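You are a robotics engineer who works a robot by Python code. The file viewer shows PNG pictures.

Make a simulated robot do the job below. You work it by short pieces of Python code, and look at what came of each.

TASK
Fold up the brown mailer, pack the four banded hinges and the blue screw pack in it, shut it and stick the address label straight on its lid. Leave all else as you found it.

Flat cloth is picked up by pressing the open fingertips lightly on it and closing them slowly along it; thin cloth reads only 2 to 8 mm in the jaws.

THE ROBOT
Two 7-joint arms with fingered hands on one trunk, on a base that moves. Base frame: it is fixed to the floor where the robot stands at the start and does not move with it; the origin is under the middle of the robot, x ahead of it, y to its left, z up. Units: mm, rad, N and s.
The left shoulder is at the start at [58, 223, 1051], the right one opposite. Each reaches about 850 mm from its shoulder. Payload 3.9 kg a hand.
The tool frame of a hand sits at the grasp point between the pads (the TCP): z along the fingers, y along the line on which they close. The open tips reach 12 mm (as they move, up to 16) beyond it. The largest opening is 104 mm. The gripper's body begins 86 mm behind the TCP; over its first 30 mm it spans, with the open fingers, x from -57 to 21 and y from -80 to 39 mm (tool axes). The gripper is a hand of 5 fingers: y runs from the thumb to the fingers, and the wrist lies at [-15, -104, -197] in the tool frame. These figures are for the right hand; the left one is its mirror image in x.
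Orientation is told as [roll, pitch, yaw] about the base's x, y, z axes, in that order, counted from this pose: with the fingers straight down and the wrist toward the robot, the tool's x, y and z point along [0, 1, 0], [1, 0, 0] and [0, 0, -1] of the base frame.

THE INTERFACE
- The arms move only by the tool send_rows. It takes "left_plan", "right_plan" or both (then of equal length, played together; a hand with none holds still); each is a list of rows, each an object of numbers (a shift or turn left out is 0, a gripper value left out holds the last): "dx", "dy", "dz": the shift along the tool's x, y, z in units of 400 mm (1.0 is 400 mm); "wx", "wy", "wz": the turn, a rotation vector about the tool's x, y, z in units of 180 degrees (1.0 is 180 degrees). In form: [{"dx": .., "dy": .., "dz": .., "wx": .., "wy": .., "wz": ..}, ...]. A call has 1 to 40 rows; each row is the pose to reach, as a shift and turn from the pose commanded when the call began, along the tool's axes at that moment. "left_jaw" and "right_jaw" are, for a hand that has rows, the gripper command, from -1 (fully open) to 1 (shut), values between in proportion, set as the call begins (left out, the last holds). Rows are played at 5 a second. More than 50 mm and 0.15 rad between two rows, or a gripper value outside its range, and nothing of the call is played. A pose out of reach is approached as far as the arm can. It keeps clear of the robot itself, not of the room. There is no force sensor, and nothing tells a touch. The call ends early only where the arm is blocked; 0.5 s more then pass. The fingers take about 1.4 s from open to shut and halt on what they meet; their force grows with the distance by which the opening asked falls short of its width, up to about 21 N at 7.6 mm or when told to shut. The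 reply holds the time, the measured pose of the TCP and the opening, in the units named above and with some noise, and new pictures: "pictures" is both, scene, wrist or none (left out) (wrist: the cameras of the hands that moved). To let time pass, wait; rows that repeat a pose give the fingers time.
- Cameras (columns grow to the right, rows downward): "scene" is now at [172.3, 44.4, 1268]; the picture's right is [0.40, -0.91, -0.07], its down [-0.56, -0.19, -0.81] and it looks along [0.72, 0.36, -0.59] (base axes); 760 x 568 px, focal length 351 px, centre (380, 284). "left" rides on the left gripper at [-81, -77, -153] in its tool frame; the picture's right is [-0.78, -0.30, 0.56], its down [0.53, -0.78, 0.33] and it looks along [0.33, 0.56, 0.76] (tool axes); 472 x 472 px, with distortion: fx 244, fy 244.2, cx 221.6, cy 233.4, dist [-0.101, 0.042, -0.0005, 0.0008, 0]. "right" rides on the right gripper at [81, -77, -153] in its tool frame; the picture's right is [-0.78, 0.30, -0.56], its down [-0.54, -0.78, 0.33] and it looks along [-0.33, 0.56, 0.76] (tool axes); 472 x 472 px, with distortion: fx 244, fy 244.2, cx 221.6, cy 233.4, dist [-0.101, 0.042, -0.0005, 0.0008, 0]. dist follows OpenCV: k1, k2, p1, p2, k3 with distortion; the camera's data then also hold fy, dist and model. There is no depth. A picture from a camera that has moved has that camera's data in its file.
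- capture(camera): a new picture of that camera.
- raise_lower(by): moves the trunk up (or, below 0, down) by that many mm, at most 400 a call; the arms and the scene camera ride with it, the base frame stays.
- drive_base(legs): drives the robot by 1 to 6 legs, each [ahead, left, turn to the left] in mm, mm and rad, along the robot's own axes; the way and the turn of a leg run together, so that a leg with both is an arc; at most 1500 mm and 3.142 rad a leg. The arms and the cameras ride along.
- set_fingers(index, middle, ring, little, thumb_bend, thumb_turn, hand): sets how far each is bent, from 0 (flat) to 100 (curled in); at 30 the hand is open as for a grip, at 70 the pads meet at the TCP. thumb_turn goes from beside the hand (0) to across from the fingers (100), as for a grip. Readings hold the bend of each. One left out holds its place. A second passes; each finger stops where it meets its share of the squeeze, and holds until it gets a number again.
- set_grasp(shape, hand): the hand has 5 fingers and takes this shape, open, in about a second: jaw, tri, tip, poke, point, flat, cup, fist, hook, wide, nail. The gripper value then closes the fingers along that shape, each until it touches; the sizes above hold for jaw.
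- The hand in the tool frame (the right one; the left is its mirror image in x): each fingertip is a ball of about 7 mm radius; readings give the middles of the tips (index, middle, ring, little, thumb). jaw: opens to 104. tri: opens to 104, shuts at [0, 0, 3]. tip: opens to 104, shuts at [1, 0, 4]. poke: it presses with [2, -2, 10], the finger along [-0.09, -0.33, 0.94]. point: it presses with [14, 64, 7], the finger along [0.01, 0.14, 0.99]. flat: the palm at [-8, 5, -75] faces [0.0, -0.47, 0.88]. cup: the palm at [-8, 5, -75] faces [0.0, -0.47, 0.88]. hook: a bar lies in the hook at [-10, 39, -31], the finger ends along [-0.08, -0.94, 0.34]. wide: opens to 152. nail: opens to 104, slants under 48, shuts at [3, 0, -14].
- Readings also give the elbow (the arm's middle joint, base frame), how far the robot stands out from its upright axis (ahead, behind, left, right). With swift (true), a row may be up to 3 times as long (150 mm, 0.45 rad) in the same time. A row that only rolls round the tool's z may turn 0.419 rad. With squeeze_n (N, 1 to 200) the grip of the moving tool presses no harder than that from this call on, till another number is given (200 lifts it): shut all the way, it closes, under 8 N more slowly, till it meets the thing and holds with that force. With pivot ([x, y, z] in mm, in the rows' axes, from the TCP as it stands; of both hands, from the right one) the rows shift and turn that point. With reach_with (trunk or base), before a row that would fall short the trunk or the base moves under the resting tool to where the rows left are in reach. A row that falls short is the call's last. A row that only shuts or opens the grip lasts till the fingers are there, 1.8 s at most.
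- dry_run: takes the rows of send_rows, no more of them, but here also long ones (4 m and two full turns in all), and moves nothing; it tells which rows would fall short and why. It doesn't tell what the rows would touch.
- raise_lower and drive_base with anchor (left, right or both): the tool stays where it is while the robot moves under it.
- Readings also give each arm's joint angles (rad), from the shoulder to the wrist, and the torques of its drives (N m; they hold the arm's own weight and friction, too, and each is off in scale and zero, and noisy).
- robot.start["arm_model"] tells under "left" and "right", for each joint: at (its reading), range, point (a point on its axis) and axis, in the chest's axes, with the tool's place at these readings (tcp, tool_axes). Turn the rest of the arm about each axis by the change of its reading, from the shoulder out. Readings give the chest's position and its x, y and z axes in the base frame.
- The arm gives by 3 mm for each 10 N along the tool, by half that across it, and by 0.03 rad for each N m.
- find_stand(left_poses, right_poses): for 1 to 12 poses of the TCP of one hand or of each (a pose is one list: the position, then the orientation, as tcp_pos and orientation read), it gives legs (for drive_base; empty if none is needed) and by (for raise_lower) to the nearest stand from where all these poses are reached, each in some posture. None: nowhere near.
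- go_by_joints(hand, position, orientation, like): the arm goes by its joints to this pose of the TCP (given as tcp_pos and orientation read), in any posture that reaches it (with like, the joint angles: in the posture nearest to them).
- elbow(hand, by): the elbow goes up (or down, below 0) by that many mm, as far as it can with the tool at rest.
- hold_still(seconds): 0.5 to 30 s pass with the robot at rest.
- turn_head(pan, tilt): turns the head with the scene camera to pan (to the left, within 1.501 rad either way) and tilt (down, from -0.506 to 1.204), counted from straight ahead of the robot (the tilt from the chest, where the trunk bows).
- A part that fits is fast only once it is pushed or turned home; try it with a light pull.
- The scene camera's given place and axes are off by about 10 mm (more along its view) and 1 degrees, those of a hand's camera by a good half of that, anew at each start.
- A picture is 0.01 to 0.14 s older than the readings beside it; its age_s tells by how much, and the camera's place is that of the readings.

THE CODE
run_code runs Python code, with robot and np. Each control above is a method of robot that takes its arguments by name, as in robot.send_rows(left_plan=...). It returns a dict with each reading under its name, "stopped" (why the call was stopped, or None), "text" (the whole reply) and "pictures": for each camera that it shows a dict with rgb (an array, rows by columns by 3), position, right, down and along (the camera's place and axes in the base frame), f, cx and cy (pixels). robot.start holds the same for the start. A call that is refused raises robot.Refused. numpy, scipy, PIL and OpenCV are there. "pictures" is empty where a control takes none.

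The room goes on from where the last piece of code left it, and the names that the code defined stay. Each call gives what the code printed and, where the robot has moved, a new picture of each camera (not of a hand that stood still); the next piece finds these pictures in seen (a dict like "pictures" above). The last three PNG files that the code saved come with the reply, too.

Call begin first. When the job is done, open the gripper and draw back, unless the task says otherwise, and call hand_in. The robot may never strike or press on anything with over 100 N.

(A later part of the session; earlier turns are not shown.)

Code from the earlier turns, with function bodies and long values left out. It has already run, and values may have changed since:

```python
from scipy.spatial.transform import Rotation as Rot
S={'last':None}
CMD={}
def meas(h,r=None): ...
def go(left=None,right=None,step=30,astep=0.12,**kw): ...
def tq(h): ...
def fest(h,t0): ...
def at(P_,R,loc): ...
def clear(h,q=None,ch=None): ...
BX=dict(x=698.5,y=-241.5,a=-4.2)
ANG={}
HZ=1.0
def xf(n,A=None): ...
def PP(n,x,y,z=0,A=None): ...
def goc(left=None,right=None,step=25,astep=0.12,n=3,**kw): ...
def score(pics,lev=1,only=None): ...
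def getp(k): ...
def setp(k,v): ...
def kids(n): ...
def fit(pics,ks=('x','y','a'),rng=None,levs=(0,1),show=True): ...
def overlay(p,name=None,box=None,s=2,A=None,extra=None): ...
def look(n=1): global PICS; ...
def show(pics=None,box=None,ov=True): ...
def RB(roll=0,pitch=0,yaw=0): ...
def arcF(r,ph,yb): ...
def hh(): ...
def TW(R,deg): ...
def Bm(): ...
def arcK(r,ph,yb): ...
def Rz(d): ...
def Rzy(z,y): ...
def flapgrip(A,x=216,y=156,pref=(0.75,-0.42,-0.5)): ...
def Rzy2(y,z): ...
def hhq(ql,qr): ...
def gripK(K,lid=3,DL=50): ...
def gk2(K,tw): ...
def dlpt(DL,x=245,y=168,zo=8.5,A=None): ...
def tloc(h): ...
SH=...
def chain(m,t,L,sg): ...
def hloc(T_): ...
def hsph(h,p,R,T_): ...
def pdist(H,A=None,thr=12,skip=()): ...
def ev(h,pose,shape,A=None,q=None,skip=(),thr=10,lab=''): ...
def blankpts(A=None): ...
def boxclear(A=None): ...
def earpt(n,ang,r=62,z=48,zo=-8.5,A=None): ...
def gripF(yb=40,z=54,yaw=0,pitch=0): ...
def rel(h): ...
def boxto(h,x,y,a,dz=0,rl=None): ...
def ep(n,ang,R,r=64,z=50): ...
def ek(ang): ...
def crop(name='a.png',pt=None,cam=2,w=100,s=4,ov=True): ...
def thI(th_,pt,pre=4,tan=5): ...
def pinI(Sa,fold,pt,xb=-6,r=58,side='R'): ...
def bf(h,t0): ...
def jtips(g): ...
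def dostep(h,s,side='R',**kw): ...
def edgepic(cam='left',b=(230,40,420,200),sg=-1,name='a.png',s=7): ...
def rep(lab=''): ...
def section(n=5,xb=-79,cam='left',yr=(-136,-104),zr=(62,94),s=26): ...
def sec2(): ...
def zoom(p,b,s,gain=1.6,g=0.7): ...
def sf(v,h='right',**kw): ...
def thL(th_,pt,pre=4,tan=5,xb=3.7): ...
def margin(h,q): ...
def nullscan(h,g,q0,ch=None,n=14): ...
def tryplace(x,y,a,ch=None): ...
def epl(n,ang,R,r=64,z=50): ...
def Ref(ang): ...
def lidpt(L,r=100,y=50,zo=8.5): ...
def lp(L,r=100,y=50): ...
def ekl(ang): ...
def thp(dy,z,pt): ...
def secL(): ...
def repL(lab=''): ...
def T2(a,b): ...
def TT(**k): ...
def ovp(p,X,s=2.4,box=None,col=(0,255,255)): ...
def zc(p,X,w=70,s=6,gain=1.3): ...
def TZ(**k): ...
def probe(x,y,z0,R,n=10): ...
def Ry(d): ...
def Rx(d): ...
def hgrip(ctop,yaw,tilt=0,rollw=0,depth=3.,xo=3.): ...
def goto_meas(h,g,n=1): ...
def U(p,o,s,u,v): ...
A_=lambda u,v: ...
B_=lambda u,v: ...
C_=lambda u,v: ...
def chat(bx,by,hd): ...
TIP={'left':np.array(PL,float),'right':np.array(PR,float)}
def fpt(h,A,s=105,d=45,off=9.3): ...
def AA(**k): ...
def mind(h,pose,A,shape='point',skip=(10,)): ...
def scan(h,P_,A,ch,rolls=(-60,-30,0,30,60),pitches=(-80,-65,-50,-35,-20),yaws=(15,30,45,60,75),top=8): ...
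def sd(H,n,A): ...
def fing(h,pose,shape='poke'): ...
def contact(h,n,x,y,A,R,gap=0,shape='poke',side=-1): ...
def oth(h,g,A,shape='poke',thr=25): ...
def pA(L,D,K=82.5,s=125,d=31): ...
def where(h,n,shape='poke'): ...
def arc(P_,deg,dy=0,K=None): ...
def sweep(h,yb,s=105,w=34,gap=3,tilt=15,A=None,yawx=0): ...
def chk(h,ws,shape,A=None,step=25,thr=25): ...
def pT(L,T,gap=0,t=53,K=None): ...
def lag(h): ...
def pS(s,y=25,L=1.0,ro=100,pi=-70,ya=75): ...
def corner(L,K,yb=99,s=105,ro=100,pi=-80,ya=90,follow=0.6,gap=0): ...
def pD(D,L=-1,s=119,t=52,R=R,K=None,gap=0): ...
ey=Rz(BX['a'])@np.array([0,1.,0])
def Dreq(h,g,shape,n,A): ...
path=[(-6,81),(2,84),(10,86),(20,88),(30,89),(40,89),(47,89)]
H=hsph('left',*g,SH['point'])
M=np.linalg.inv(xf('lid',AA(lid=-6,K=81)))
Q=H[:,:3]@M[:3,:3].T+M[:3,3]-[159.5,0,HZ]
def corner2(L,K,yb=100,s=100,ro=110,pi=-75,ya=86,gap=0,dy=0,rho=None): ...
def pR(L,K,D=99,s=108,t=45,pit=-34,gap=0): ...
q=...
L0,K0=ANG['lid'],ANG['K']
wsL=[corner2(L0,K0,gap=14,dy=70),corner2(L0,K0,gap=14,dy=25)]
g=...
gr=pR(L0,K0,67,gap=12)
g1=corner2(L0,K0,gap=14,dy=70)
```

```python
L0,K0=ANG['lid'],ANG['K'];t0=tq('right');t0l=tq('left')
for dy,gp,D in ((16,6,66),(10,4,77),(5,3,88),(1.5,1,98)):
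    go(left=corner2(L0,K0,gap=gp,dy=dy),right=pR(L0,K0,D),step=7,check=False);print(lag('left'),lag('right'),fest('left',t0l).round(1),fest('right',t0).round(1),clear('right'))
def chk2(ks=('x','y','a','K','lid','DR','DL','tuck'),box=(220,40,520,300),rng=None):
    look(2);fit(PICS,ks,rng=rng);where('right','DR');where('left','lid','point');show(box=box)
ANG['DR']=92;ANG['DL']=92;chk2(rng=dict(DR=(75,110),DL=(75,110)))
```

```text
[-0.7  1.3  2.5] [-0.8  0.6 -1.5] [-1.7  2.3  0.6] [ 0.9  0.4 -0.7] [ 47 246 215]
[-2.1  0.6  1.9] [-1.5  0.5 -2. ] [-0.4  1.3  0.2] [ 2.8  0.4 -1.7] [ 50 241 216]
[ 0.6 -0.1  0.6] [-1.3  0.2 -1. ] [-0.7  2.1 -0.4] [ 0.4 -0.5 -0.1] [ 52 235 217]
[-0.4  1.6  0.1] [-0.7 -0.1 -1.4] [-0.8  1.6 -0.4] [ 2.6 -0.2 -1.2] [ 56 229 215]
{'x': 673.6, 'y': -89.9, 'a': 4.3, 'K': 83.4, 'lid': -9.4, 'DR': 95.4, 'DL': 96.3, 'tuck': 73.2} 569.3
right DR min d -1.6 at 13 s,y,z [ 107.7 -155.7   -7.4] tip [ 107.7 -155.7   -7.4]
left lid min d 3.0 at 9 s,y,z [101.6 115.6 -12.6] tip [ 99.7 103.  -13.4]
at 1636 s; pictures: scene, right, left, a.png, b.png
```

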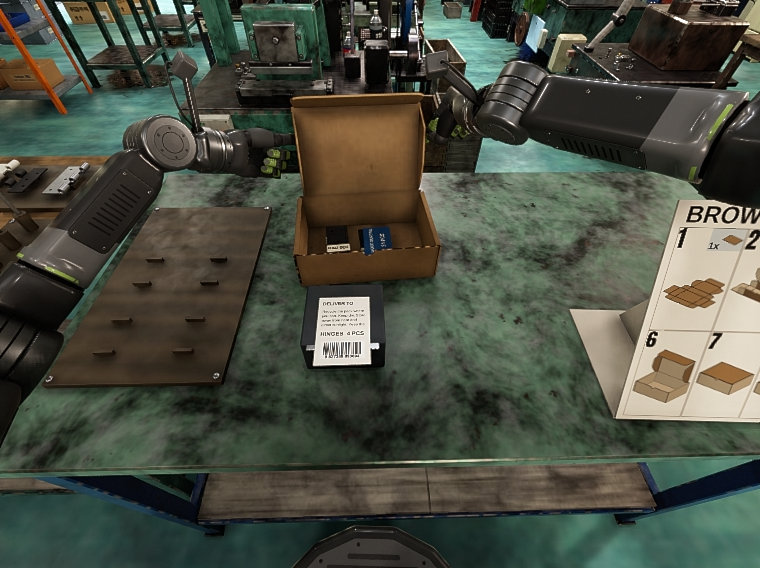

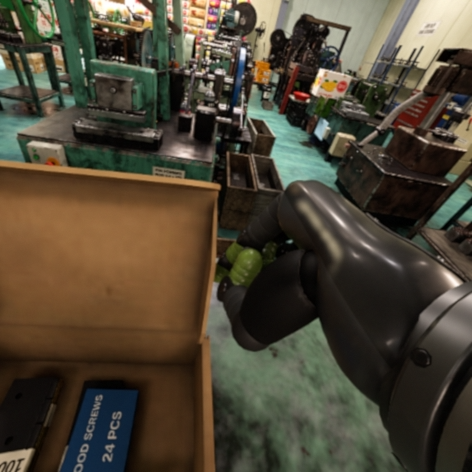

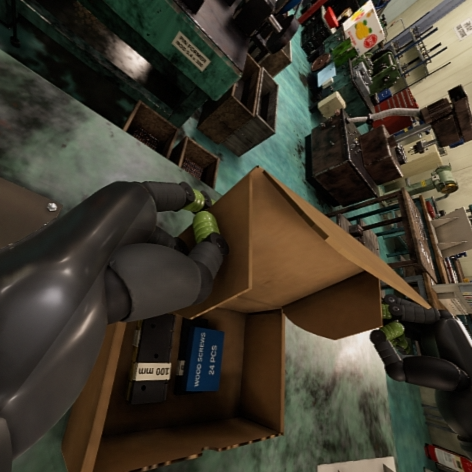

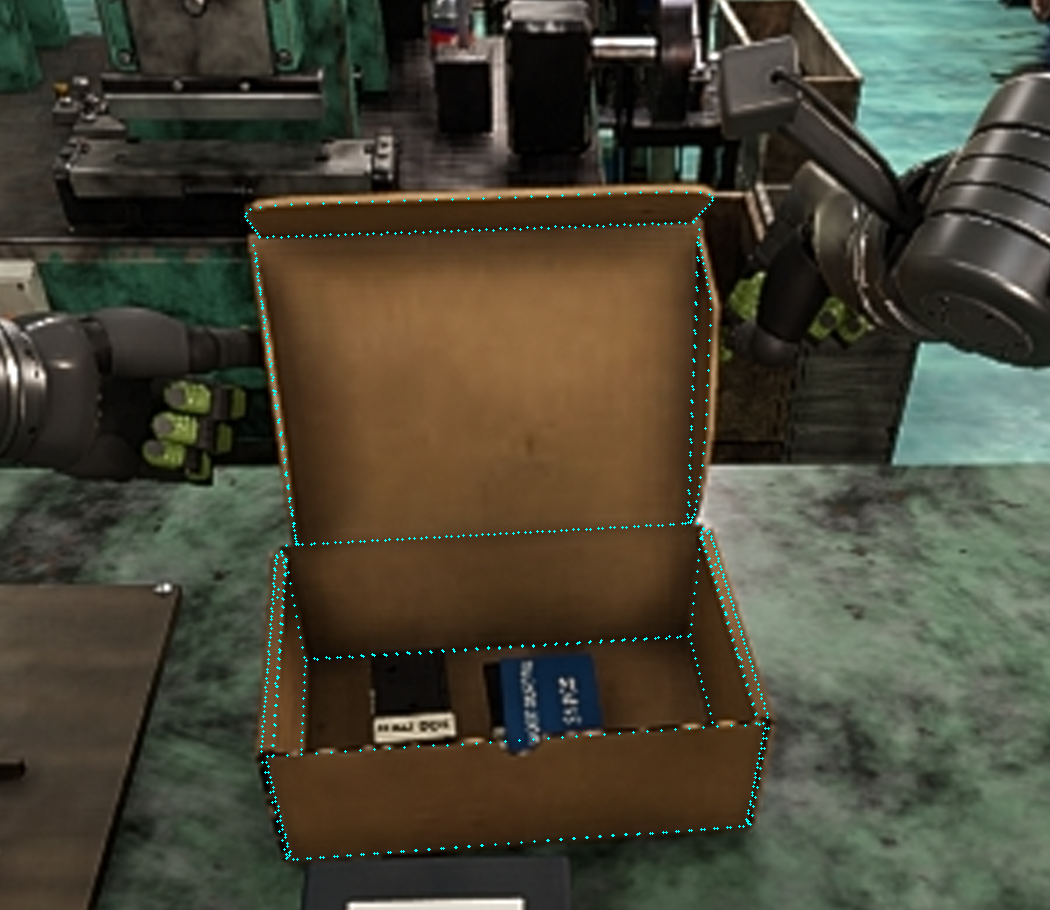

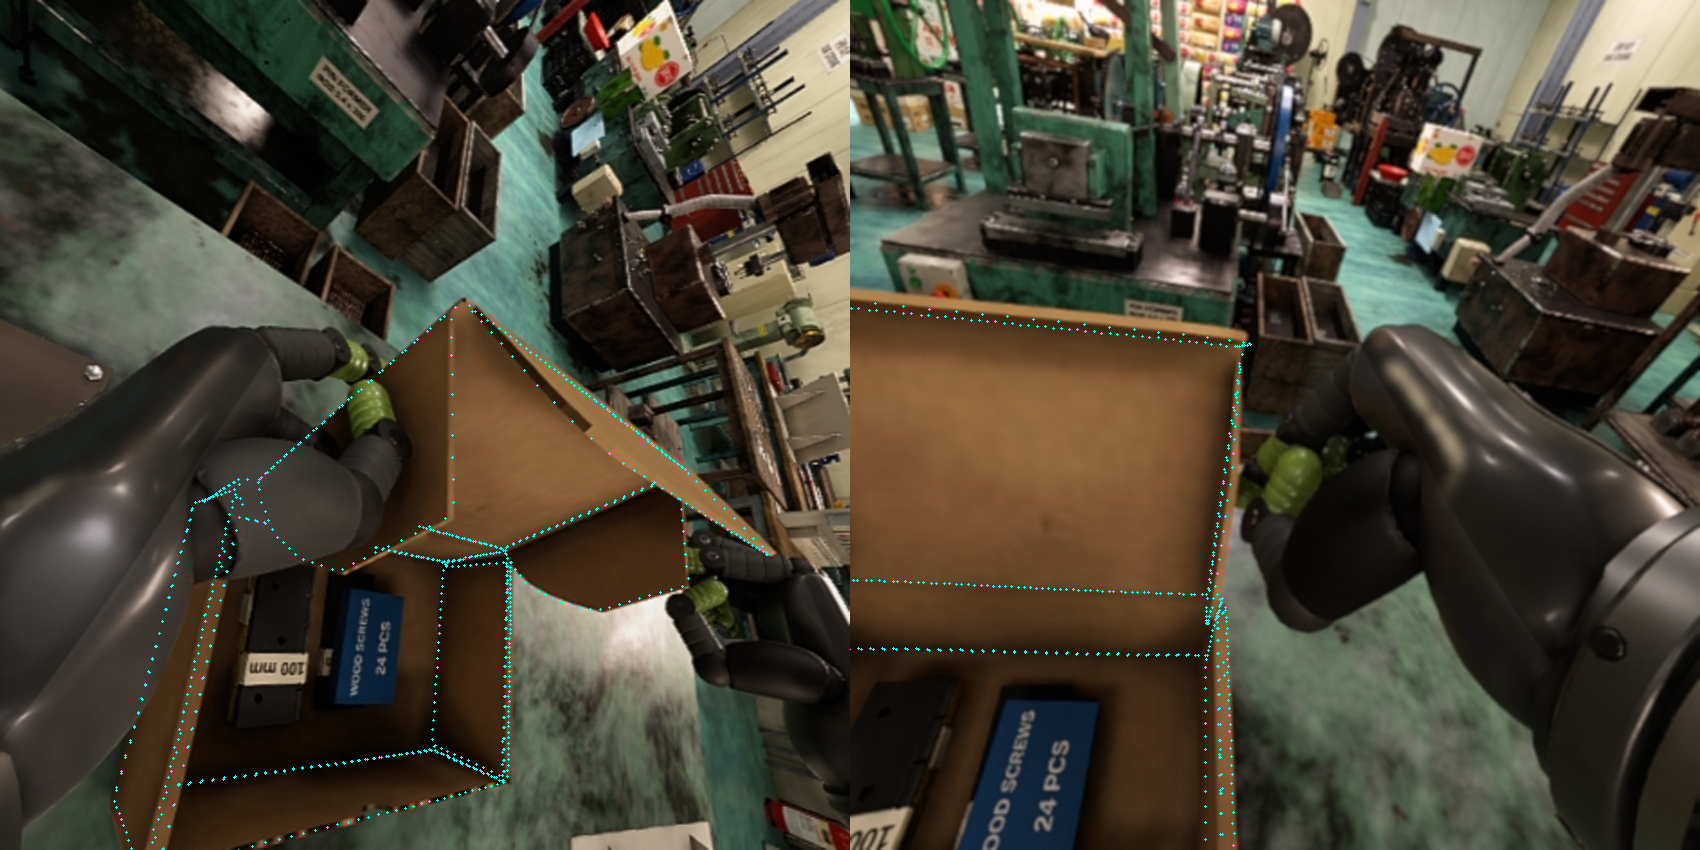

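```python
for L,K in ((-6,84),(-1,85),(4,86),(10,87),(15,88)):
    go(left=corner2(L,K,dy=1),right=pR(L,K,98),step=8,check=False);print(L,lag('left'),lag('right'),fest('left',t0l).round(1),fest('right',t0).round(1),clear('right')[0],clear('left')[2])
ANG['lid']=15;ANG['K']=87;chk2(rng=dict(lid=(0,22)))
```

```text
-6 [0.3 0.2 1.7] [-1.7 -0.6  0. ] [-3.2  2.2  0.8] [ 0.8 -1.2 -0.1] 57 100
-1 [-0.2  0.8  1.3] [-2.8 -0.2 -0.9] [-1.5  1.1  0.5] [-0.3 -0.9 -0.1] 58 93
4 [ 0.7  1.4 -0. ] [-1.3  0.3  0.1] [-1.4  1.1  0.4] [ 2.9  0.6 -0.4] 57 87
10 [ 0.4  1.5 -1. ] [-2.  -0.  -0.4] [-1.2  0.9  0.7] [ 0.1 -0.3  0.6] 58 80
15 [0.1 1.  0.7] [-1.1 -1.   1.4] [-1.2  1.5  0.1] [-1.  -1.3  1.4] 54 72
{'x': 672.9, 'y': -91.7, 'a': 4.3, 'K': 87.2, 'lid': 13.9, 'DR': 98.2, 'DL': 99.3, 'tuck': 75.1} 556.7
right DR min d 0.1 at 13 s,y,z [ 108.1 -163.9   -9.1] tip [ 108.1 -163.9   -9.1]
left lid min d -3.8 at 10 s,y,z [102.8 113.4  -5.7] tip [101.2 104.   -6. ]
at 1640 s; pictures: scene, right, left, a.png, b.png
```

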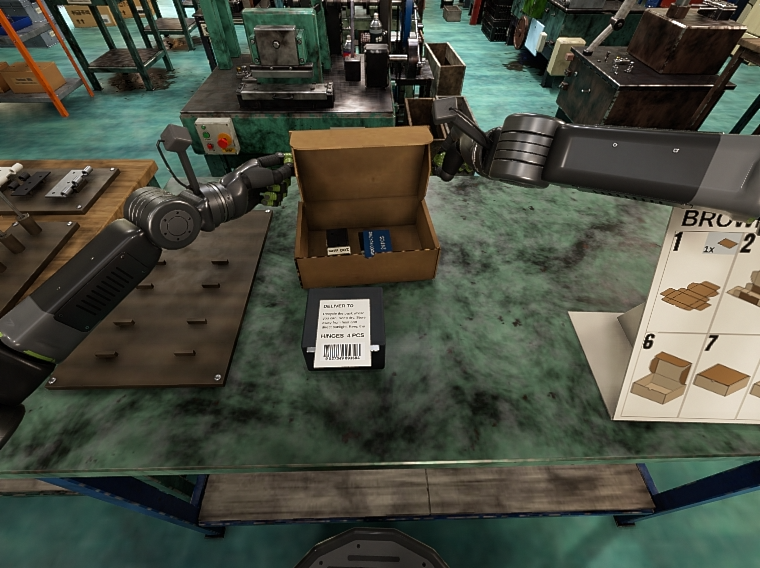

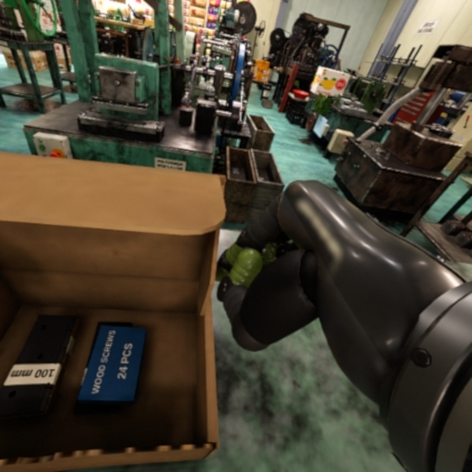

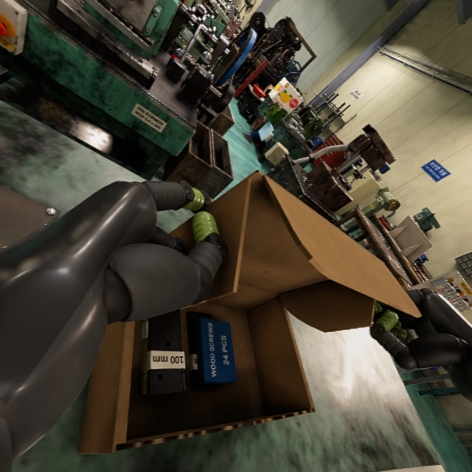

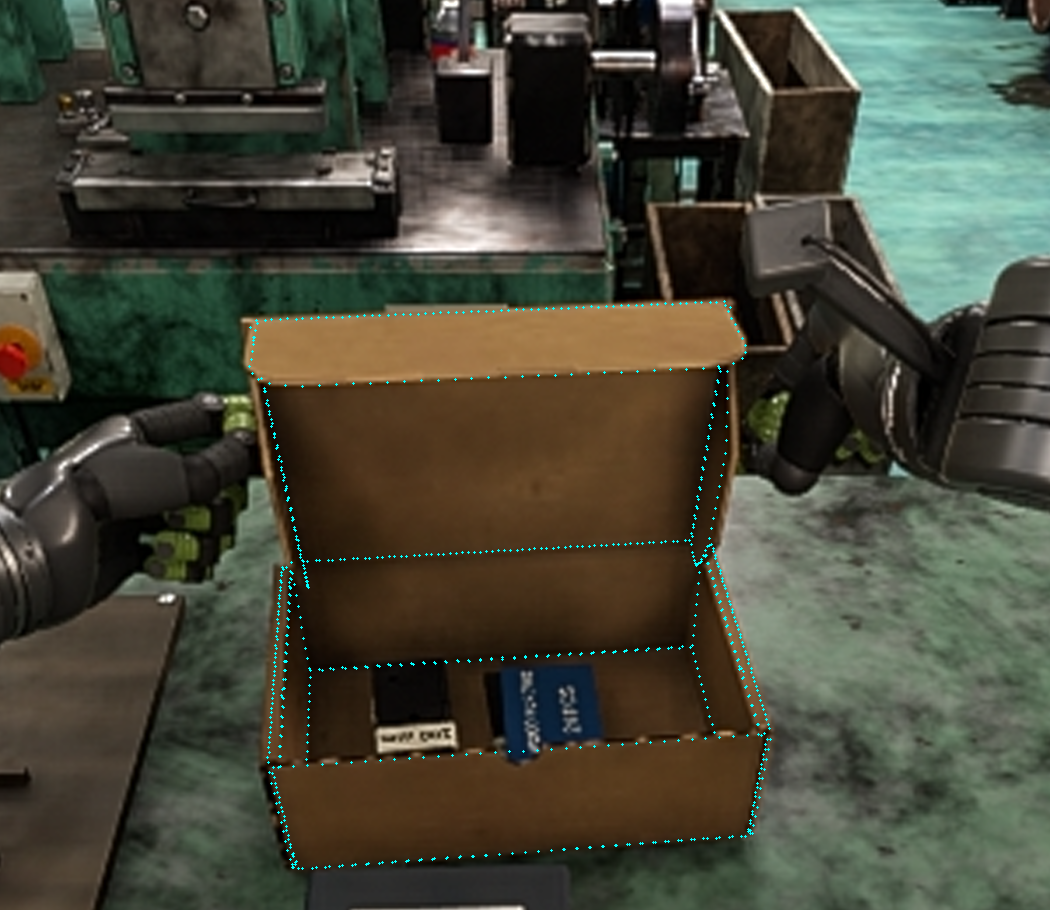

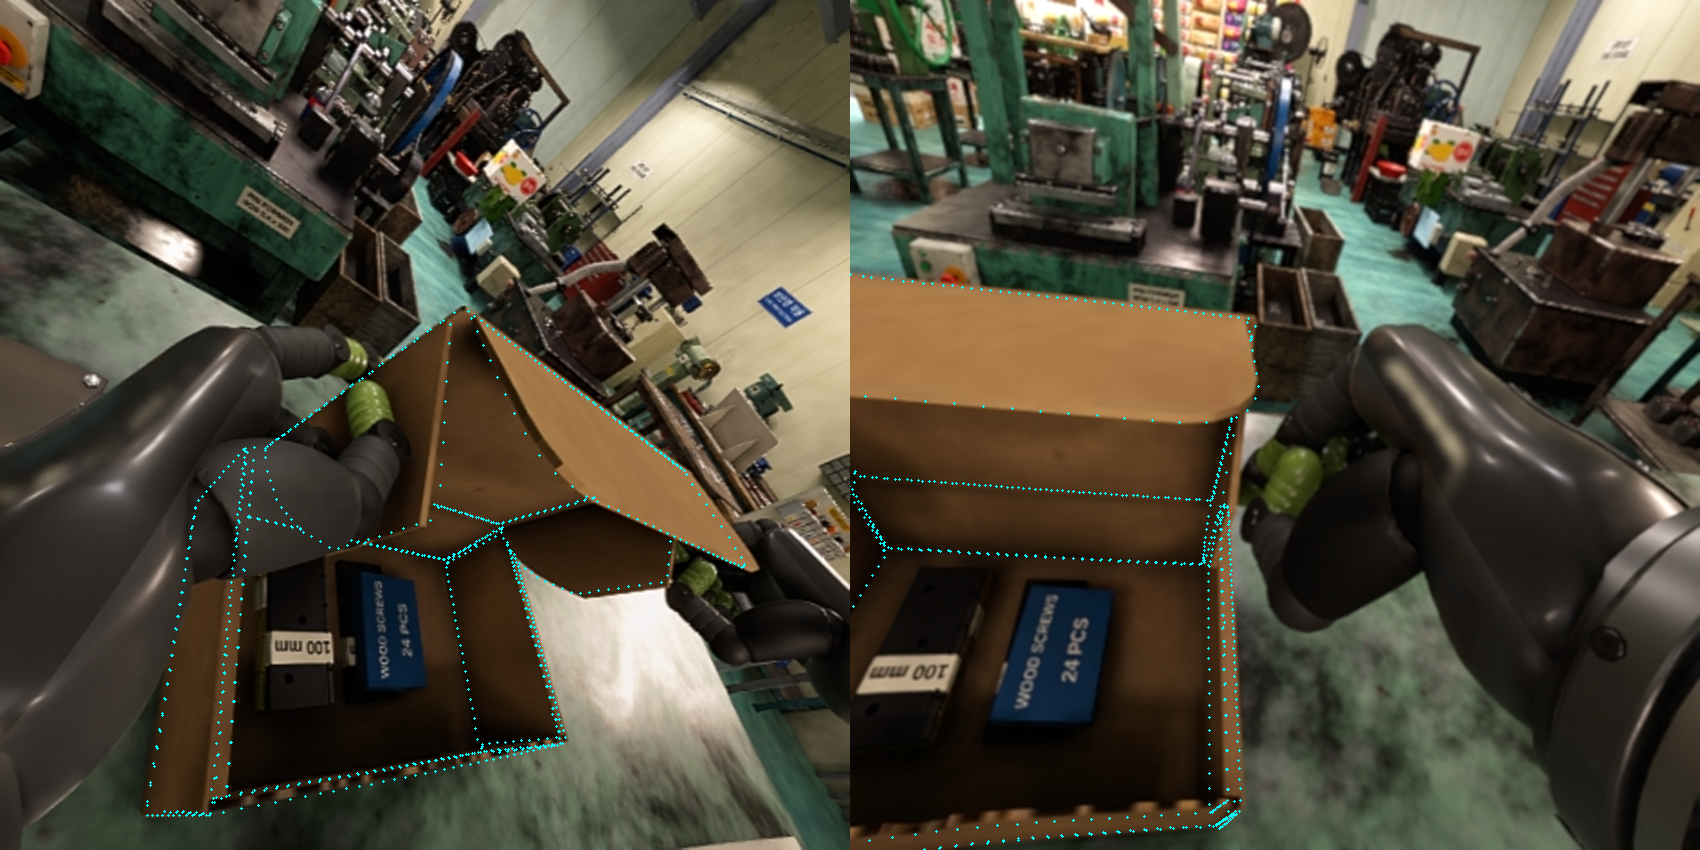

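```python
fit(PICS,('DL',),rng=dict(DL=(80,105)))
BXk=dict(BX)
for L,K in ((16,88),(20,88),(25,88.5),(30,89)):
    go(left=corner2(L,K,dy=-0.5),right=pR(L-1.5,K,99,t=44),step=8,check=False);print(L,lag('left'),lag('right'),fest('left',t0l).round(1),fest('right',t0).round(1),clear('right')[0],clear('left')[2])
ANG['lid']=28;ANG['K']=88;chk2(rng=dict(lid=(15,35),DL=(80,108),DR=(80,108)))
```

```text
{'DL': 96.1} 559.6
16 [0.5 2.3 0.1] [-0.9 -0.3 -0.2] [1.1 2.3 0.8] [ 0.  -0.3 -0.6] 55 70
20 [0.5 3.  0.3] [-0.3  2.   0.7] [1.5 2.2 0.4] [ 1.1  0.5 -0. ] 52 66
25 [1.3 2.5 0.3] [-0.8 -1.   0.3] [ 5.1 -0.6 -0.7] [-0.2 -0.9  0.5] 48 62
30 [1.5 2.8 2. ] [ 0.  -1.1  1.3] [ 2.6 -0.8 -0.7] [ 1.2 -0.5  0.9] 45 61
{'x': 671.8, 'y': -92.1, 'a': 4.4, 'K': 87.5, 'lid': 29.6, 'DR': 92.8, 'DL': 99.3, 'tuck': 78.0} 476.1
right DR min d -4.0 at 13 s,y,z [ 109.5 -159.8   -5. ] tip [ 109.5 -159.8   -5. ]
left lid min d -1.6 at 9 s,y,z [103.6 115.3  -7.9] tip [101.6 102.7  -8. ]
at 1645 s; pictures: scene, right, left, a.png, b.png
```

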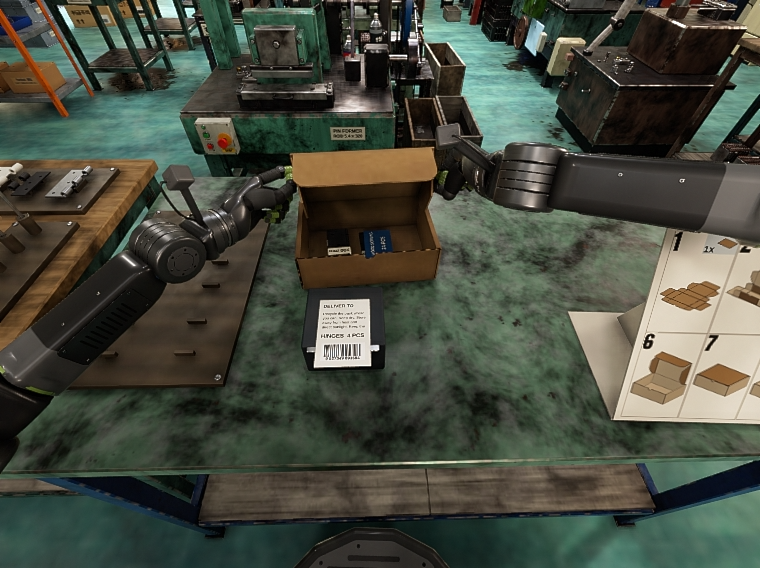

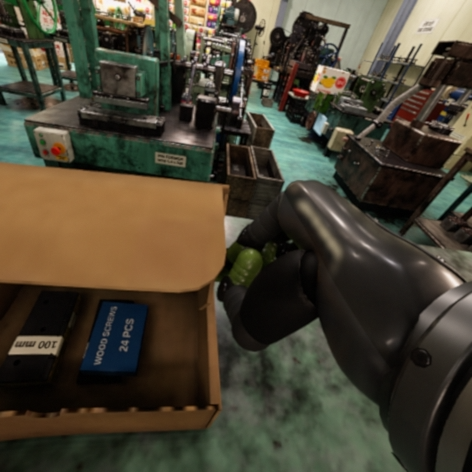

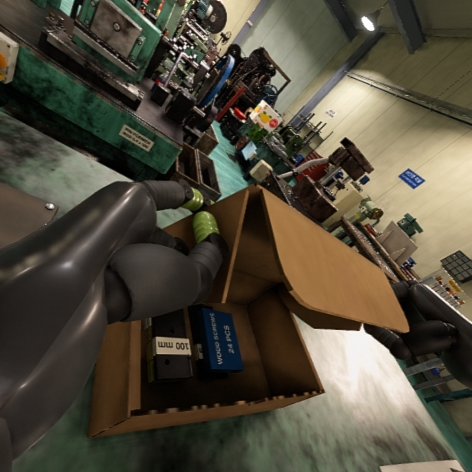

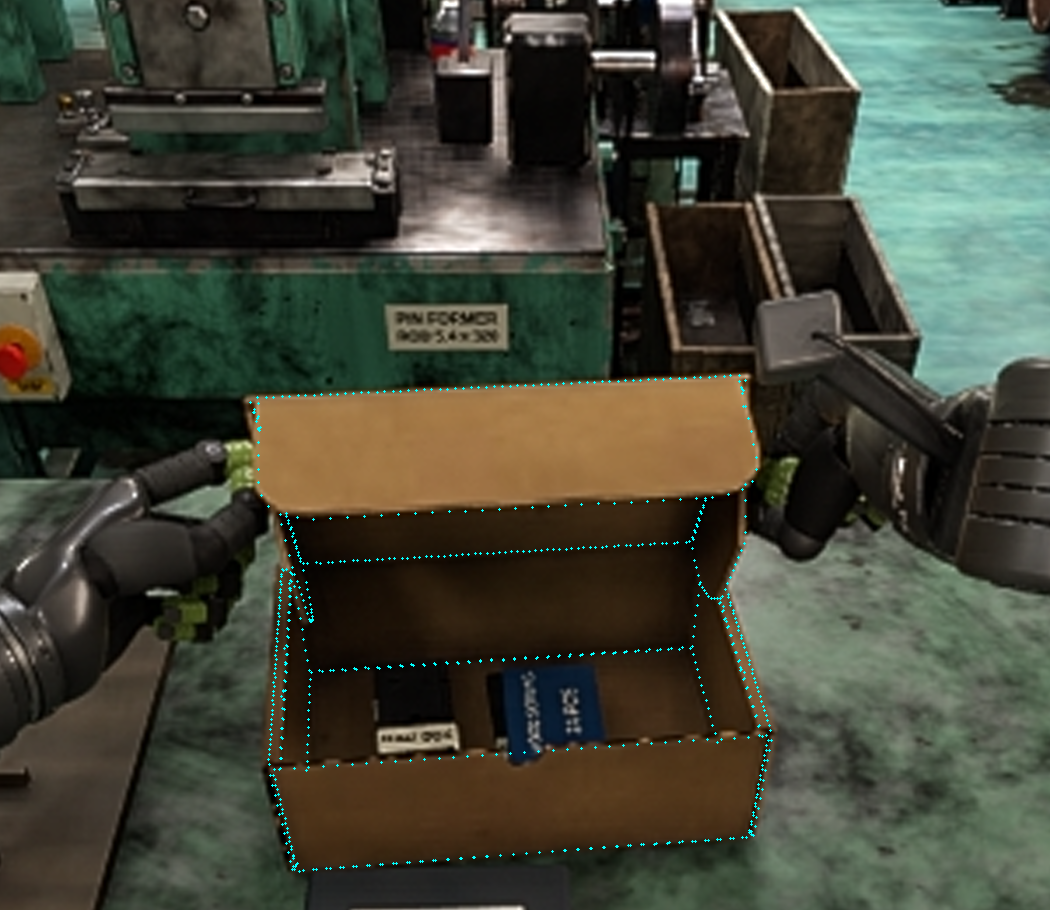

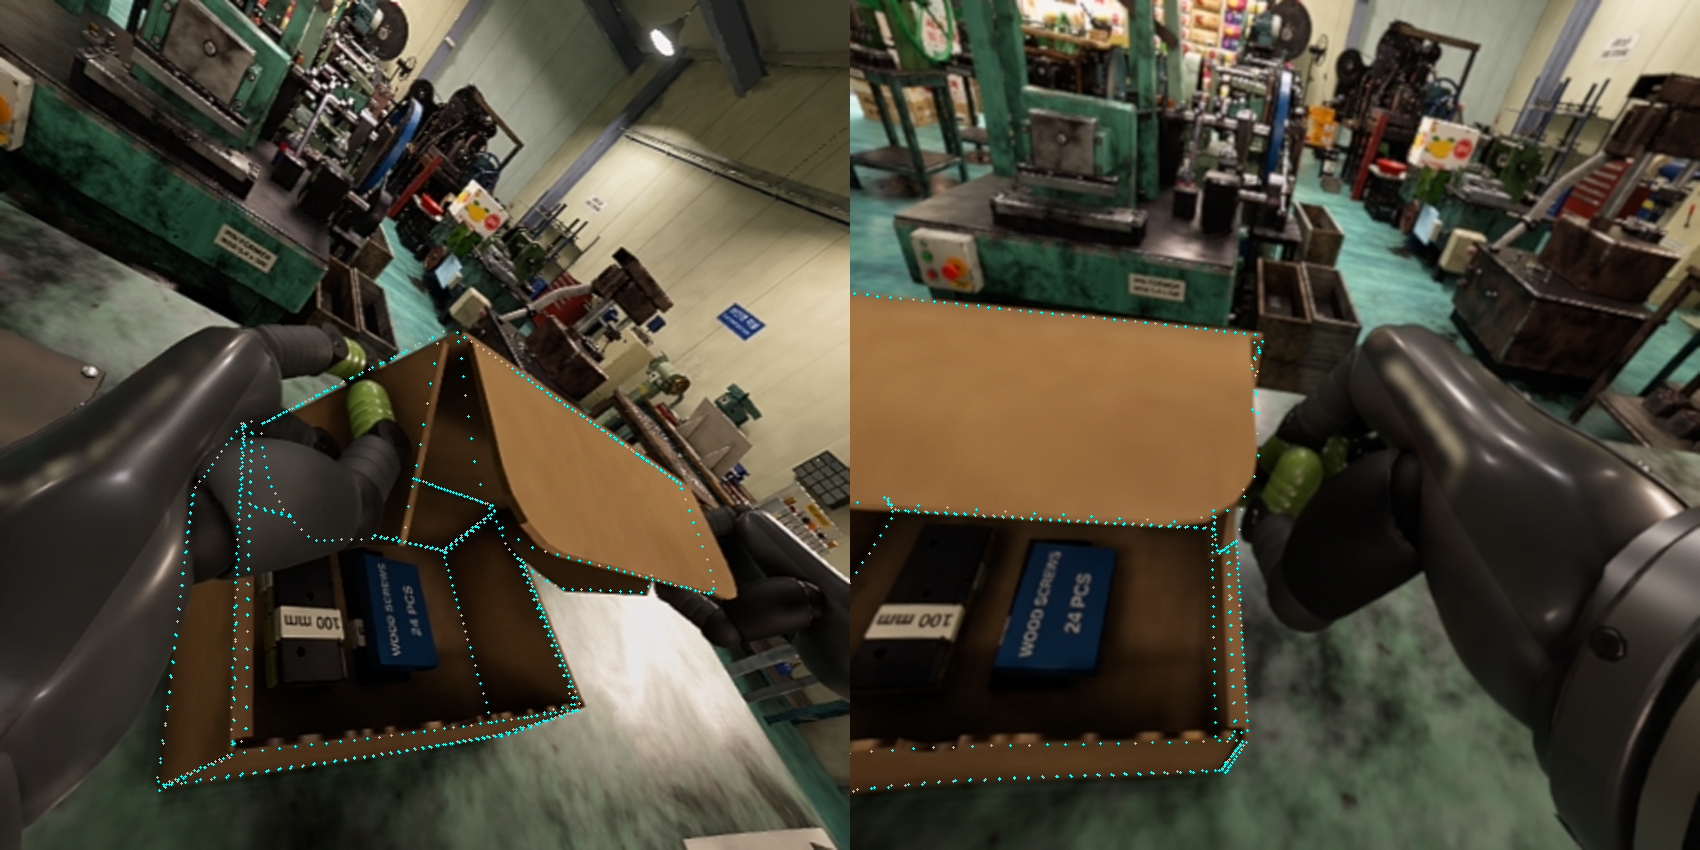

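```python
for L,K in ((34,89),(38,89),(42,89),(46,89)):
    go(left=corner2(L,K,dy=-1,rho=21),right=pR(L-1.5,K,100,t=42),step=8,check=False);print(L,lag('left'),lag('right'),fest('left',t0l).round(1),fest('right',t0).round(1),clear('right')[0],clear('left')[2],np.round(S['last']['left_joint angles'],2))
ANG['lid']=45;ANG['K']=88;chk2(rng=dict(lid=(30,52),DL=(80,108),DR=(80,108)),box=(220,100,520,310))
```

```text
34 [ 0.2  3.  -0. ] [0.  0.1 1.1] [ 3.6 -0.1 -0. ] [-1.4 -1.1  2.2] 44 56 [ 0.83  0.76 -0.7   1.74  0.96 -0.41  1.47]
38 [1.5 1.9 1.2] [-2.1  0.  -0.2] [ 5.2 -1.7 -0.3] [ 3.1  1.4 -0.6] 42 53 [ 0.81  0.76 -0.69  1.76  0.94 -0.41  1.48]
42 [0.2 3.4 2.3] [-1.3  0.1  0.8] [ 9.2 -3.3 -0.2] [1.1 0.3 0.6] 40 50 [ 0.78  0.77 -0.68  1.79  0.92 -0.41  1.49]
46 [1.6 2.1 1.3] [-1.2 -0.7  0.8] [ 9.3 -4.6  0.3] [ 2.9  1.4 -0.9] 38 47 [ 0.76  0.77 -0.66  1.8   0.89 -0.41  1.51]
{'x': 670.1, 'y': -94.2, 'a': 5.6, 'K': 88.6, 'lid': 42.1, 'DR': 86.3, 'DL': 98.8, 'tuck': 76.6} 363.7
right DR min d -9.0 at 11 s,y,z [ 108.7 -157.8    0.4] tip [ 107.7 -163.2    3.5]
left lid min d -2.5 at 10 s,y,z [100.  112.3  -7. ] tip [ 98.6 102.9  -6.6]
at 1649 s; pictures: scene, right, left, a.png, b.png
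```

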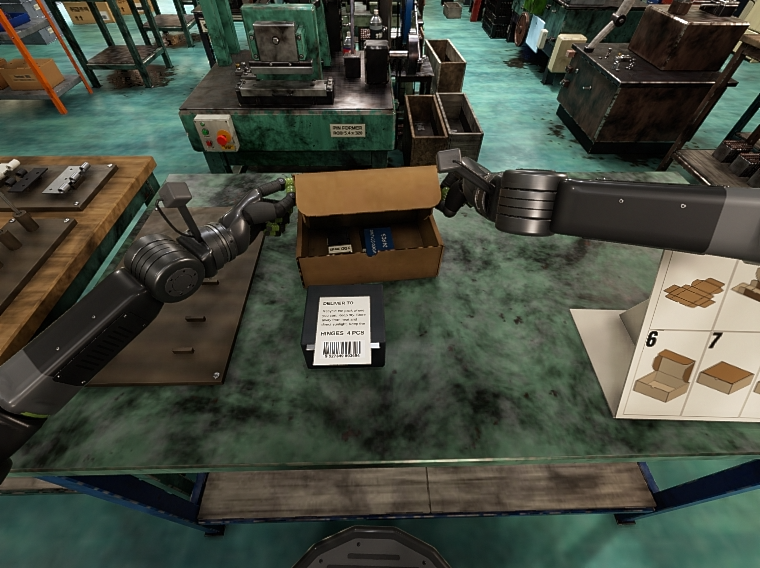

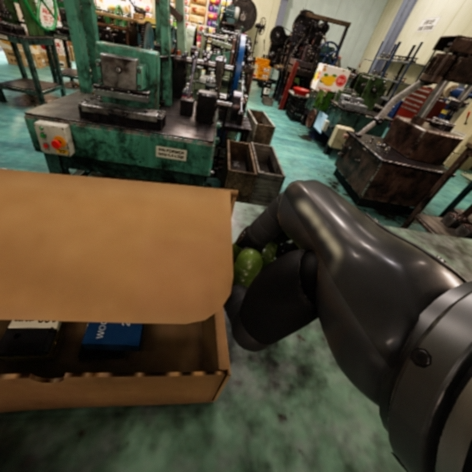

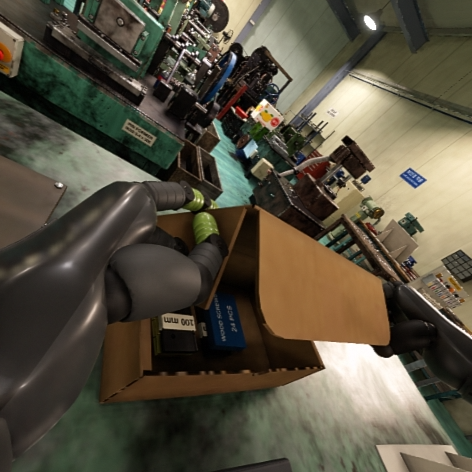

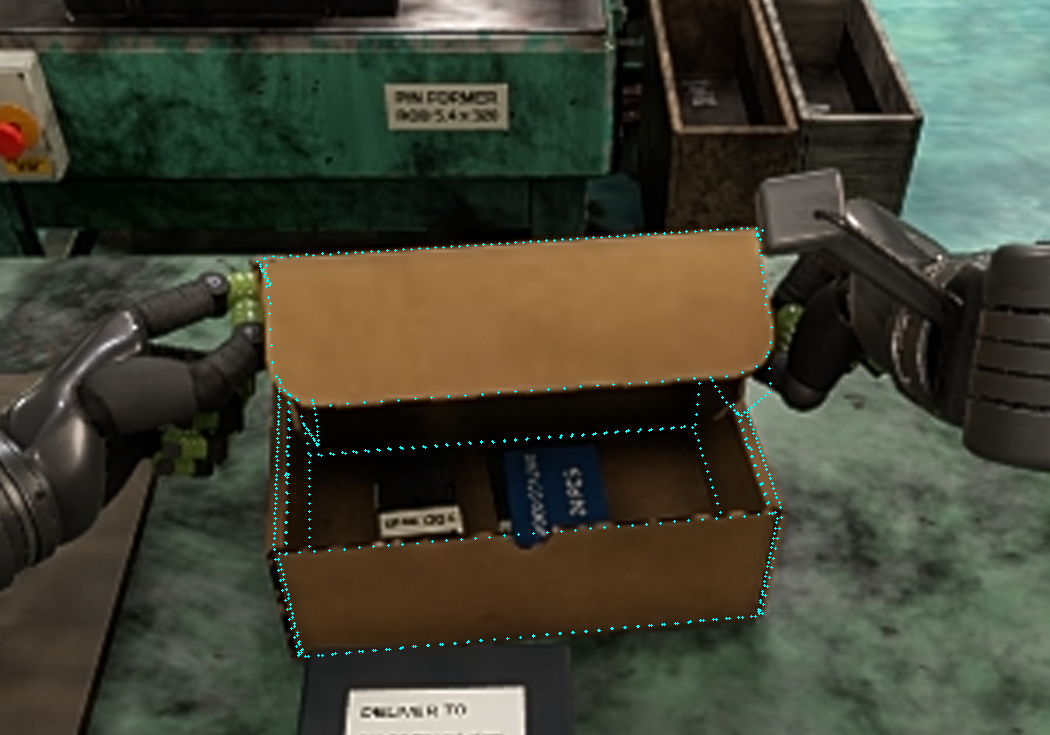

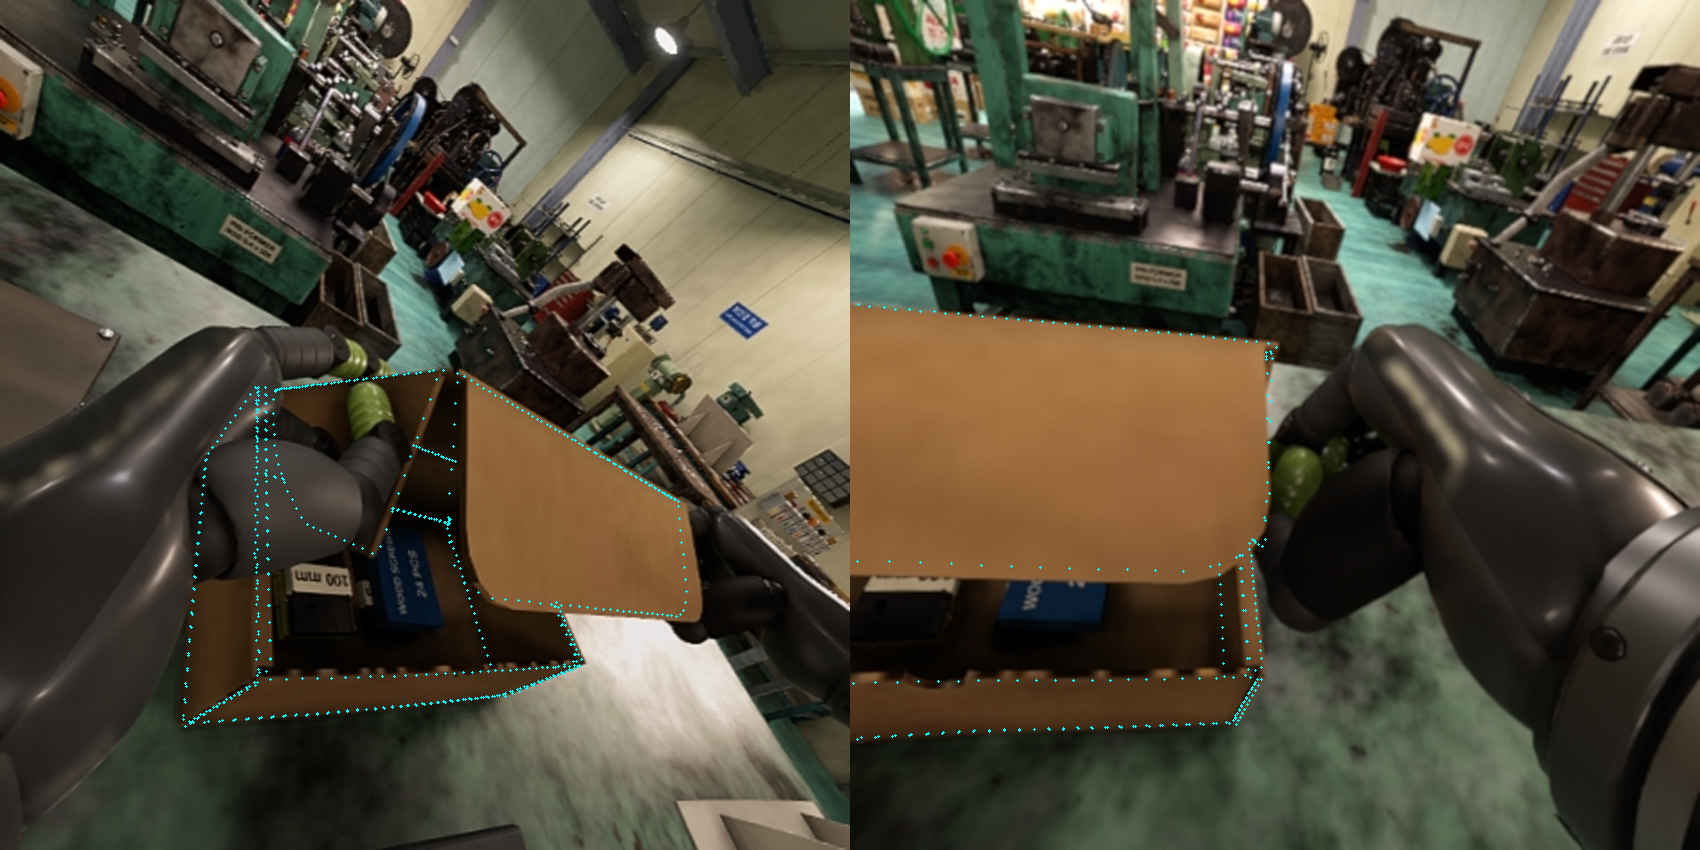

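```python
ANG['DR']=95;ANG['DL']=95
ex=Rz(BX['a'])@np.array([1.,0,0]);ey=Rz(BX['a'])@np.array([0,1.,0])
print('left now',pdist(hsph('left',*meas('left'),SH['point']),ANG,25))
def pL(L,K=89,s=132,yb=-60,pit=-25,ya=30,gap=0,ro=0):
    return contact('right','lid',159.5+s,yb,AA(lid=L,K=K),RB(0,pit,ya)@Rz(ro),gap=gap)[0]
def pTl(L,T,K=89,t=46,yb=50,pit=-45,ya=-30,gap=0,ro=0):
    return contact('left','tuck',318+t,yb,AA(lid=L,K=K,tuck=T),RB(0,pit,ya)@Rz(ro),gap=gap)[0]
q=None
for L in (42,55,68,80,91):
    A=AA(lid=L,K=89,tuck=100);g=pL(L);print(oth('right',g,A));q=ev('right',g,'poke',A,q=q,lab=str(L))
for pit in (-35,-45,-55):
  q=None
  for L,T in ((55,76),(55,107),(63,107),(69,107)):
    A=AA(lid=L,K=89,tuck=T);g=pTl(L,T,pit=pit);q=ev('left',g,'poke',A,q=q,thr=20,lab=f'{pit} {L} {T}');print('    ',oth('left',g,A))
```

```text
left now {'lid': (-2, 0), 'tuck': (18, 4), 'DL': (-2, 0)}
({'lid': (3, 4), 'tuck': (3, 4), 'DR': (23, 2)}, {'lid': (1, 10), 'tuck': (20, 10)})
42 right [ 680. -157.  986.] e0.000 [ 2.3  0.3 -2.5  1.4  1.   0.   1.3] [114 188 222] {'lid': (1, 10), 'tuck': (3, 4)}
({'lid': (6, 4), 'tuck': (6, 4)}, {'lid': (1, 10), 'tuck': (20, 10)})
55 right [ 658. -159.  965.] e0.000 [ 2.2  0.5 -2.3  1.6  0.9 -0.1  1.2] [ 84 168 201] {'lid': (1, 10), 'tuck': (6, 4)}
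({'lid': (11, 4), 'tuck': (11, 4)}, {'lid': (1, 10), 'tuck': (20, 10)})
68 right [ 642. -161.  940.] e0.000 [ 2.1  0.5 -2.2  1.6  0.8 -0.3  1.2] [ 59 143 176] {'lid': (1, 10)}
({'lid': (16, 4), 'tuck': (16, 4)}, {'lid': (0, 10), 'tuck': (20, 10)})
80 right [ 632. -162.  914.] e0.000 [ 2.   0.6 -2.1  1.7  0.7 -0.3  1.2] [ 42 120 150] {'lid': (0, 10)}
({'F': (21, 4), 'lid': (22, 4), 'tuck': (22, 4)}, {'lid': (1, 10), 'tuck': (20, 10)})
91 right [ 628. -162.  889.] e0.000 [ 1.9  0.6 -2.   1.7  0.6 -0.3  1.2] [ 31  98 125] {'lid': (1, 10)}
-35 55 76 left [579. -49. 950.] e0.000 [ 1.1  0.7 -1.   2.1  0.3 -1.1  1. ] [360  98  98] {'tuck': (1, 10)}
     ({'lid': (23, 2), 'tuck': (19, 2)}, {'tuck': (1, 10)})
-35 55 107 left [596. -48. 933.] e0.000 [ 1.1  0.7 -1.   2.   0.3 -1.   1. ] [360  83  92] {'lid': (4, 3), 'tuck': (1, 0), 'DL': (16, 3)}
     ({'lid': (4, 3), 'tuck': (2, 2), 'DL': (16, 3)}, {'lid': (11, 0), 'tuck': (1, 0)})
-35 63 107 left [587. -48. 912.] e0.000 [ 1.1  0.7 -1.1  2.1  0.2 -1.   1. ] [358  60  80] {'lid': (0, 3), 'tuck': (-1, 2), 'DL': (14, 3), 'disp': (34, 4)}
     ({'lid': (0, 3), 'tuck': (-1, 2), 'DL': (14, 3), 'disp': (34, 4)}, {'F': (24, 10), 'lid': (9, 0), 'tuck': (0, 0)})
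-35 69 107 left [583. -49. 895.] e0.002 [ 1.   0.7 -1.1  2.1  0.2 -1.   1. ] [358  43  71] {'F': (7, 10), 'lid': (-2, 3), 'tuck': (-3, 3), 'DL': (12, 3), 'disp': (17, 4)}
     ({'lid': (-2, 3), 'tuck': (-3, 3), 'DL': (12, 3), 'disp': (17, 4)}, {'F': (7, 10), 'lid': (8, 0), 'tuck': (1, 0)})
-45 55 76 left [579. -49. 950.] e0.002 [ 0.9  0.7 -0.9  2.1  0.  -0.9  1. ] [364  77  58] {'tuck': (1, 10)}
     ({'tuck': (21, 2)}, {'tuck': (1, 10)})
-45 55 107 left [596. -47. 932.] e0.000 [ 0.9  0.7 -0.9  2.1  0.  -0.9  1. ] [364  60  53] {'lid': (9, 3), 'tuck': (1, 10), 'DL': (17, 3)}
     ({'lid': (9, 3), 'tuck': (5, 2), 'DL': (17, 3), 'disp': (43, 4)}, {'lid': (15, 0), 'tuck': (1, 10)})
-45 63 107 left [590. -48. 911.] e0.000 [ 0.9  0.7 -1.   2.1 -0.1 -0.8  1. ] [363  40  41] {'lid': (4, 3), 'tuck': (0, 0), 'DL': (13, 3), 'disp': (21, 4)}
     ({'lid': (4, 3), 'tuck': (1, 2), 'DL': (13, 3), 'disp': (21, 4)}, {'F': (24, 10), 'lid': (11, 0), 'tuck': (0, 0)})
-45 69 107 left [585. -48. 894.] e0.002 [ 0.8  0.7 -1.   2.1 -0.1 -0.8  1.1] [362  24  34] {'F': (7, 10), 'lid': (2, 3), 'tuck': (0, 2), 'DL': (11, 3), 'disp': (5, 4)}
     ({'lid': (2, 3), 'tuck': (0, 2), 'DL': (11, 3), 'disp': (5, 4)}, {'F': (7, 10), 'lid': (9, 0), 'tuck': (0, 0)})
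-55 55 76 left [578. -49. 950.] e0.000 [ 0.7  0.6 -0.8  2.1 -0.2 -0.8  1. ] [366  50  21] {'tuck': (1, 10)}
     ({'tuck': (22, 2)}, {'tuck': (1, 10)})
-55 55 107 left [596. -47. 932.] e0.000 [ 0.7  0.6 -0.8  2.  -0.3 -0.7  1.1] [367  34  16] {'lid': (15, 3), 'tuck': (1, 10), 'DL': (19, 3), 'disp': (30, 4)}
     ({'lid': (15, 3), 'tuck': (9, 2), 'DL': (19, 3), 'disp': (30, 4)}, {'lid': (20, 0), 'tuck': (1, 10)})
-55 63 107 left [591. -48. 910.] e0.000 [ 0.7  0.6 -0.8  2.  -0.4 -0.7  1.1] [366  14   8] {'lid': (10, 3), 'tuck': (0, 10), 'DL': (14, 3), 'disp': (8, 4)}
     ({'lid': (10, 3), 'tuck': (4, 2), 'DL': (14, 3), 'disp': (8, 4)}, {'F': (24, 10), 'lid': (15, 0), 'tuck': (0, 10)})
-55 69 107 left [588. -48. 893.] e0.000 [ 0.6  0.6 -0.8  2.  -0.4 -0.6  1.1] [365   0   0] {'F': (7, 10), 'lid': (7, 3), 'tuck': (1, 10), 'DL': (11, 3), 'disp': (-8, 4)}
     ({'F': (23, 2), 'lid': (7, 3), 'tuck': (2, 2), 'DL': (11, 3), 'disp': (-8, 4)}, {'F': (7, 10), 'lid': (12, 0), 'tuck': (1, 10)})
at 1649 s; pictures: none, as the robot has not moved
```

```python
def pTl(L,T,K=89,t=46,yb=55,pit=-28,ya=-30,gap=0,ro=0):
    return contact('left','tuck',318+t,yb,AA(lid=L,K=K,tuck=T),RB(0,pit,ya)@Rz(ro),gap=gap,shape='point')[0]
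def pL(L,K=89,s=136,yb=-55,pit=-17,ya=25,gap=0,ro=0):
    return contact('right','lid',159.5+s,yb,AA(lid=L,K=K),RB(0,pit,ya)@Rz(ro),gap=gap)[0]
q=None;QR={}
for L in (42,55,63,69,80,91):
    A=AA(lid=L,K=89,tuck=100);g=pL(L);q=ev('right',g,'poke',A,q=q,lab=str(L),thr=15);QR[L]=q
for pit,ya in ((-25,-30),(-32,-20)):
  q=None
  for L,T in ((55,76),(55,107),(63,107),(69,107)):
    A=AA(lid=L,K=89,tuck=T);g=pTl(L,T,pit=pit,ya=ya);q=ev('left',g,'point',A,q=q,thr=20,lab=f'{pit} {L} {T}')
    HL=hsph('left',*g,SH['point']);HR=hsph('right',*pL(L),SH['poke'])
    print('    ',oth('left',g,A,'point'),hhq(q,QR[L]),(np.linalg.norm(HL[:,None,:3]-HR[None,:,:3],axis=2)-HL[:,None,3]-HR[None,:,3]).min().round())
```

```text
42 right [ 677. -152.  989.] e0.000 [ 2.2  0.3 -2.3  1.4  1.8 -0.3  0.5] [130 202 229] {'lid': (1, 10), 'tuck': (9, 4)}
55 right [ 654. -154.  967.] e0.001 [ 2.4  0.2 -2.5  1.5  1.6 -0.1  0.8] [142 173 208] {'lid': (0, 10), 'tuck': (13, 4)}
63 right [ 644. -155.  952.] e0.001 [ 2.3  0.3 -2.4  1.6  1.2 -0.2  1.1] [123 156 193] {'lid': (1, 10)}
69 right [ 636. -156.  939.] e0.000 [ 2.2  0.4 -2.4  1.6  1.1 -0.3  1.2] [109 142 180] {'lid': (0, 10)}
80 right [ 628. -157.  915.] e0.000 [ 2.2  0.4 -2.3  1.6  0.9 -0.3  1.3] [ 87 119 155] {'lid': (1, 10)}
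91 right [ 623. -157.  889.] e0.000 [ 2.1  0.5 -2.2  1.7  0.8 -0.4  1.3] [ 65 100 130] {'lid': (1, 10)}
-25 55 76 left [533. -12. 921.] e0.000 [ 1.1  0.8 -1.   2.2  0.5 -1.2  1. ] [393  76 104] {'tuck': (1, 10)}
     ({}, {'tuck': (1, 10)}) 119 114.0
-25 55 107 left [551. -10. 903.] e0.000 [ 1.1  0.8 -1.1  2.2  0.5 -1.1  0.9] [392  58 101] {'tuck': (1, 10)}
     ({}, {'tuck': (1, 10)}) 128 110.0
-25 63 107 left [545. -11. 882.] e0.000 [ 1.1  0.8 -1.1  2.2  0.4 -1.1  1. ] [390  37  96] {'tuck': (1, 10), 'disp': (24, 4)}
     ({'tuck': (24, 0), 'disp': (24, 4)}, {'F': (24, 10), 'lid': (24, 0), 'tuck': (1, 10)}) 128 110.0
-25 69 107 left [543. -11. 865.] e0.002 [ 1.   0.8 -1.1  2.2  0.3 -1.   1. ] [389  21  90] {'F': (8, 10), 'tuck': (1, 10), 'disp': (7, 4)}
     ({'F': (24, 2), 'lid': (23, 0), 'tuck': (20, 0), 'SL': (24, 2), 'disp': (7, 4)}, {'F': (8, 10), 'lid': (21, 0), 'tuck': (1, 10)}) 127 110.0
-32 55 76 left [531. -21. 914.] e0.000 [ 1.   0.7 -1.   2.3  0.1 -1.4  1.1] [359  63  66] {'tuck': (1, 10)}
     ({}, {'tuck': (1, 10)}) 116 114.0
-32 55 107 left [549. -19. 897.] e0.000 [ 1.   0.7 -1.   2.2  0.1 -1.3  1.1] [358  45  62] {'tuck': (1, 10), 'disp': (35, 1)}
     ({'disp': (35, 1)}, {'tuck': (1, 10)}) 127 110.0
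-32 63 107 left [543. -20. 875.] e0.000 [ 0.9  0.7 -1.1  2.2  0.  -1.2  1.1] [356  24  52] {'tuck': (1, 10), 'disp': (14, 1)}
     ({'disp': (14, 1)}, {'F': (24, 10), 'tuck': (1, 10)}) 128 110.0
-32 69 107 left [541. -20. 859.] e0.000 [ 0.9  0.7 -1.1  2.2 -0.  -1.2  1.1] [356   7  46] {'F': (8, 10), 'tuck': (1, 10), 'disp': (-2, 1)}
     ({'disp': (-2, 1)}, {'F': (8, 10), 'tuck': (1, 10)}) 127 110.0
at 1649 s; pictures: none, as the robot has not moved
```

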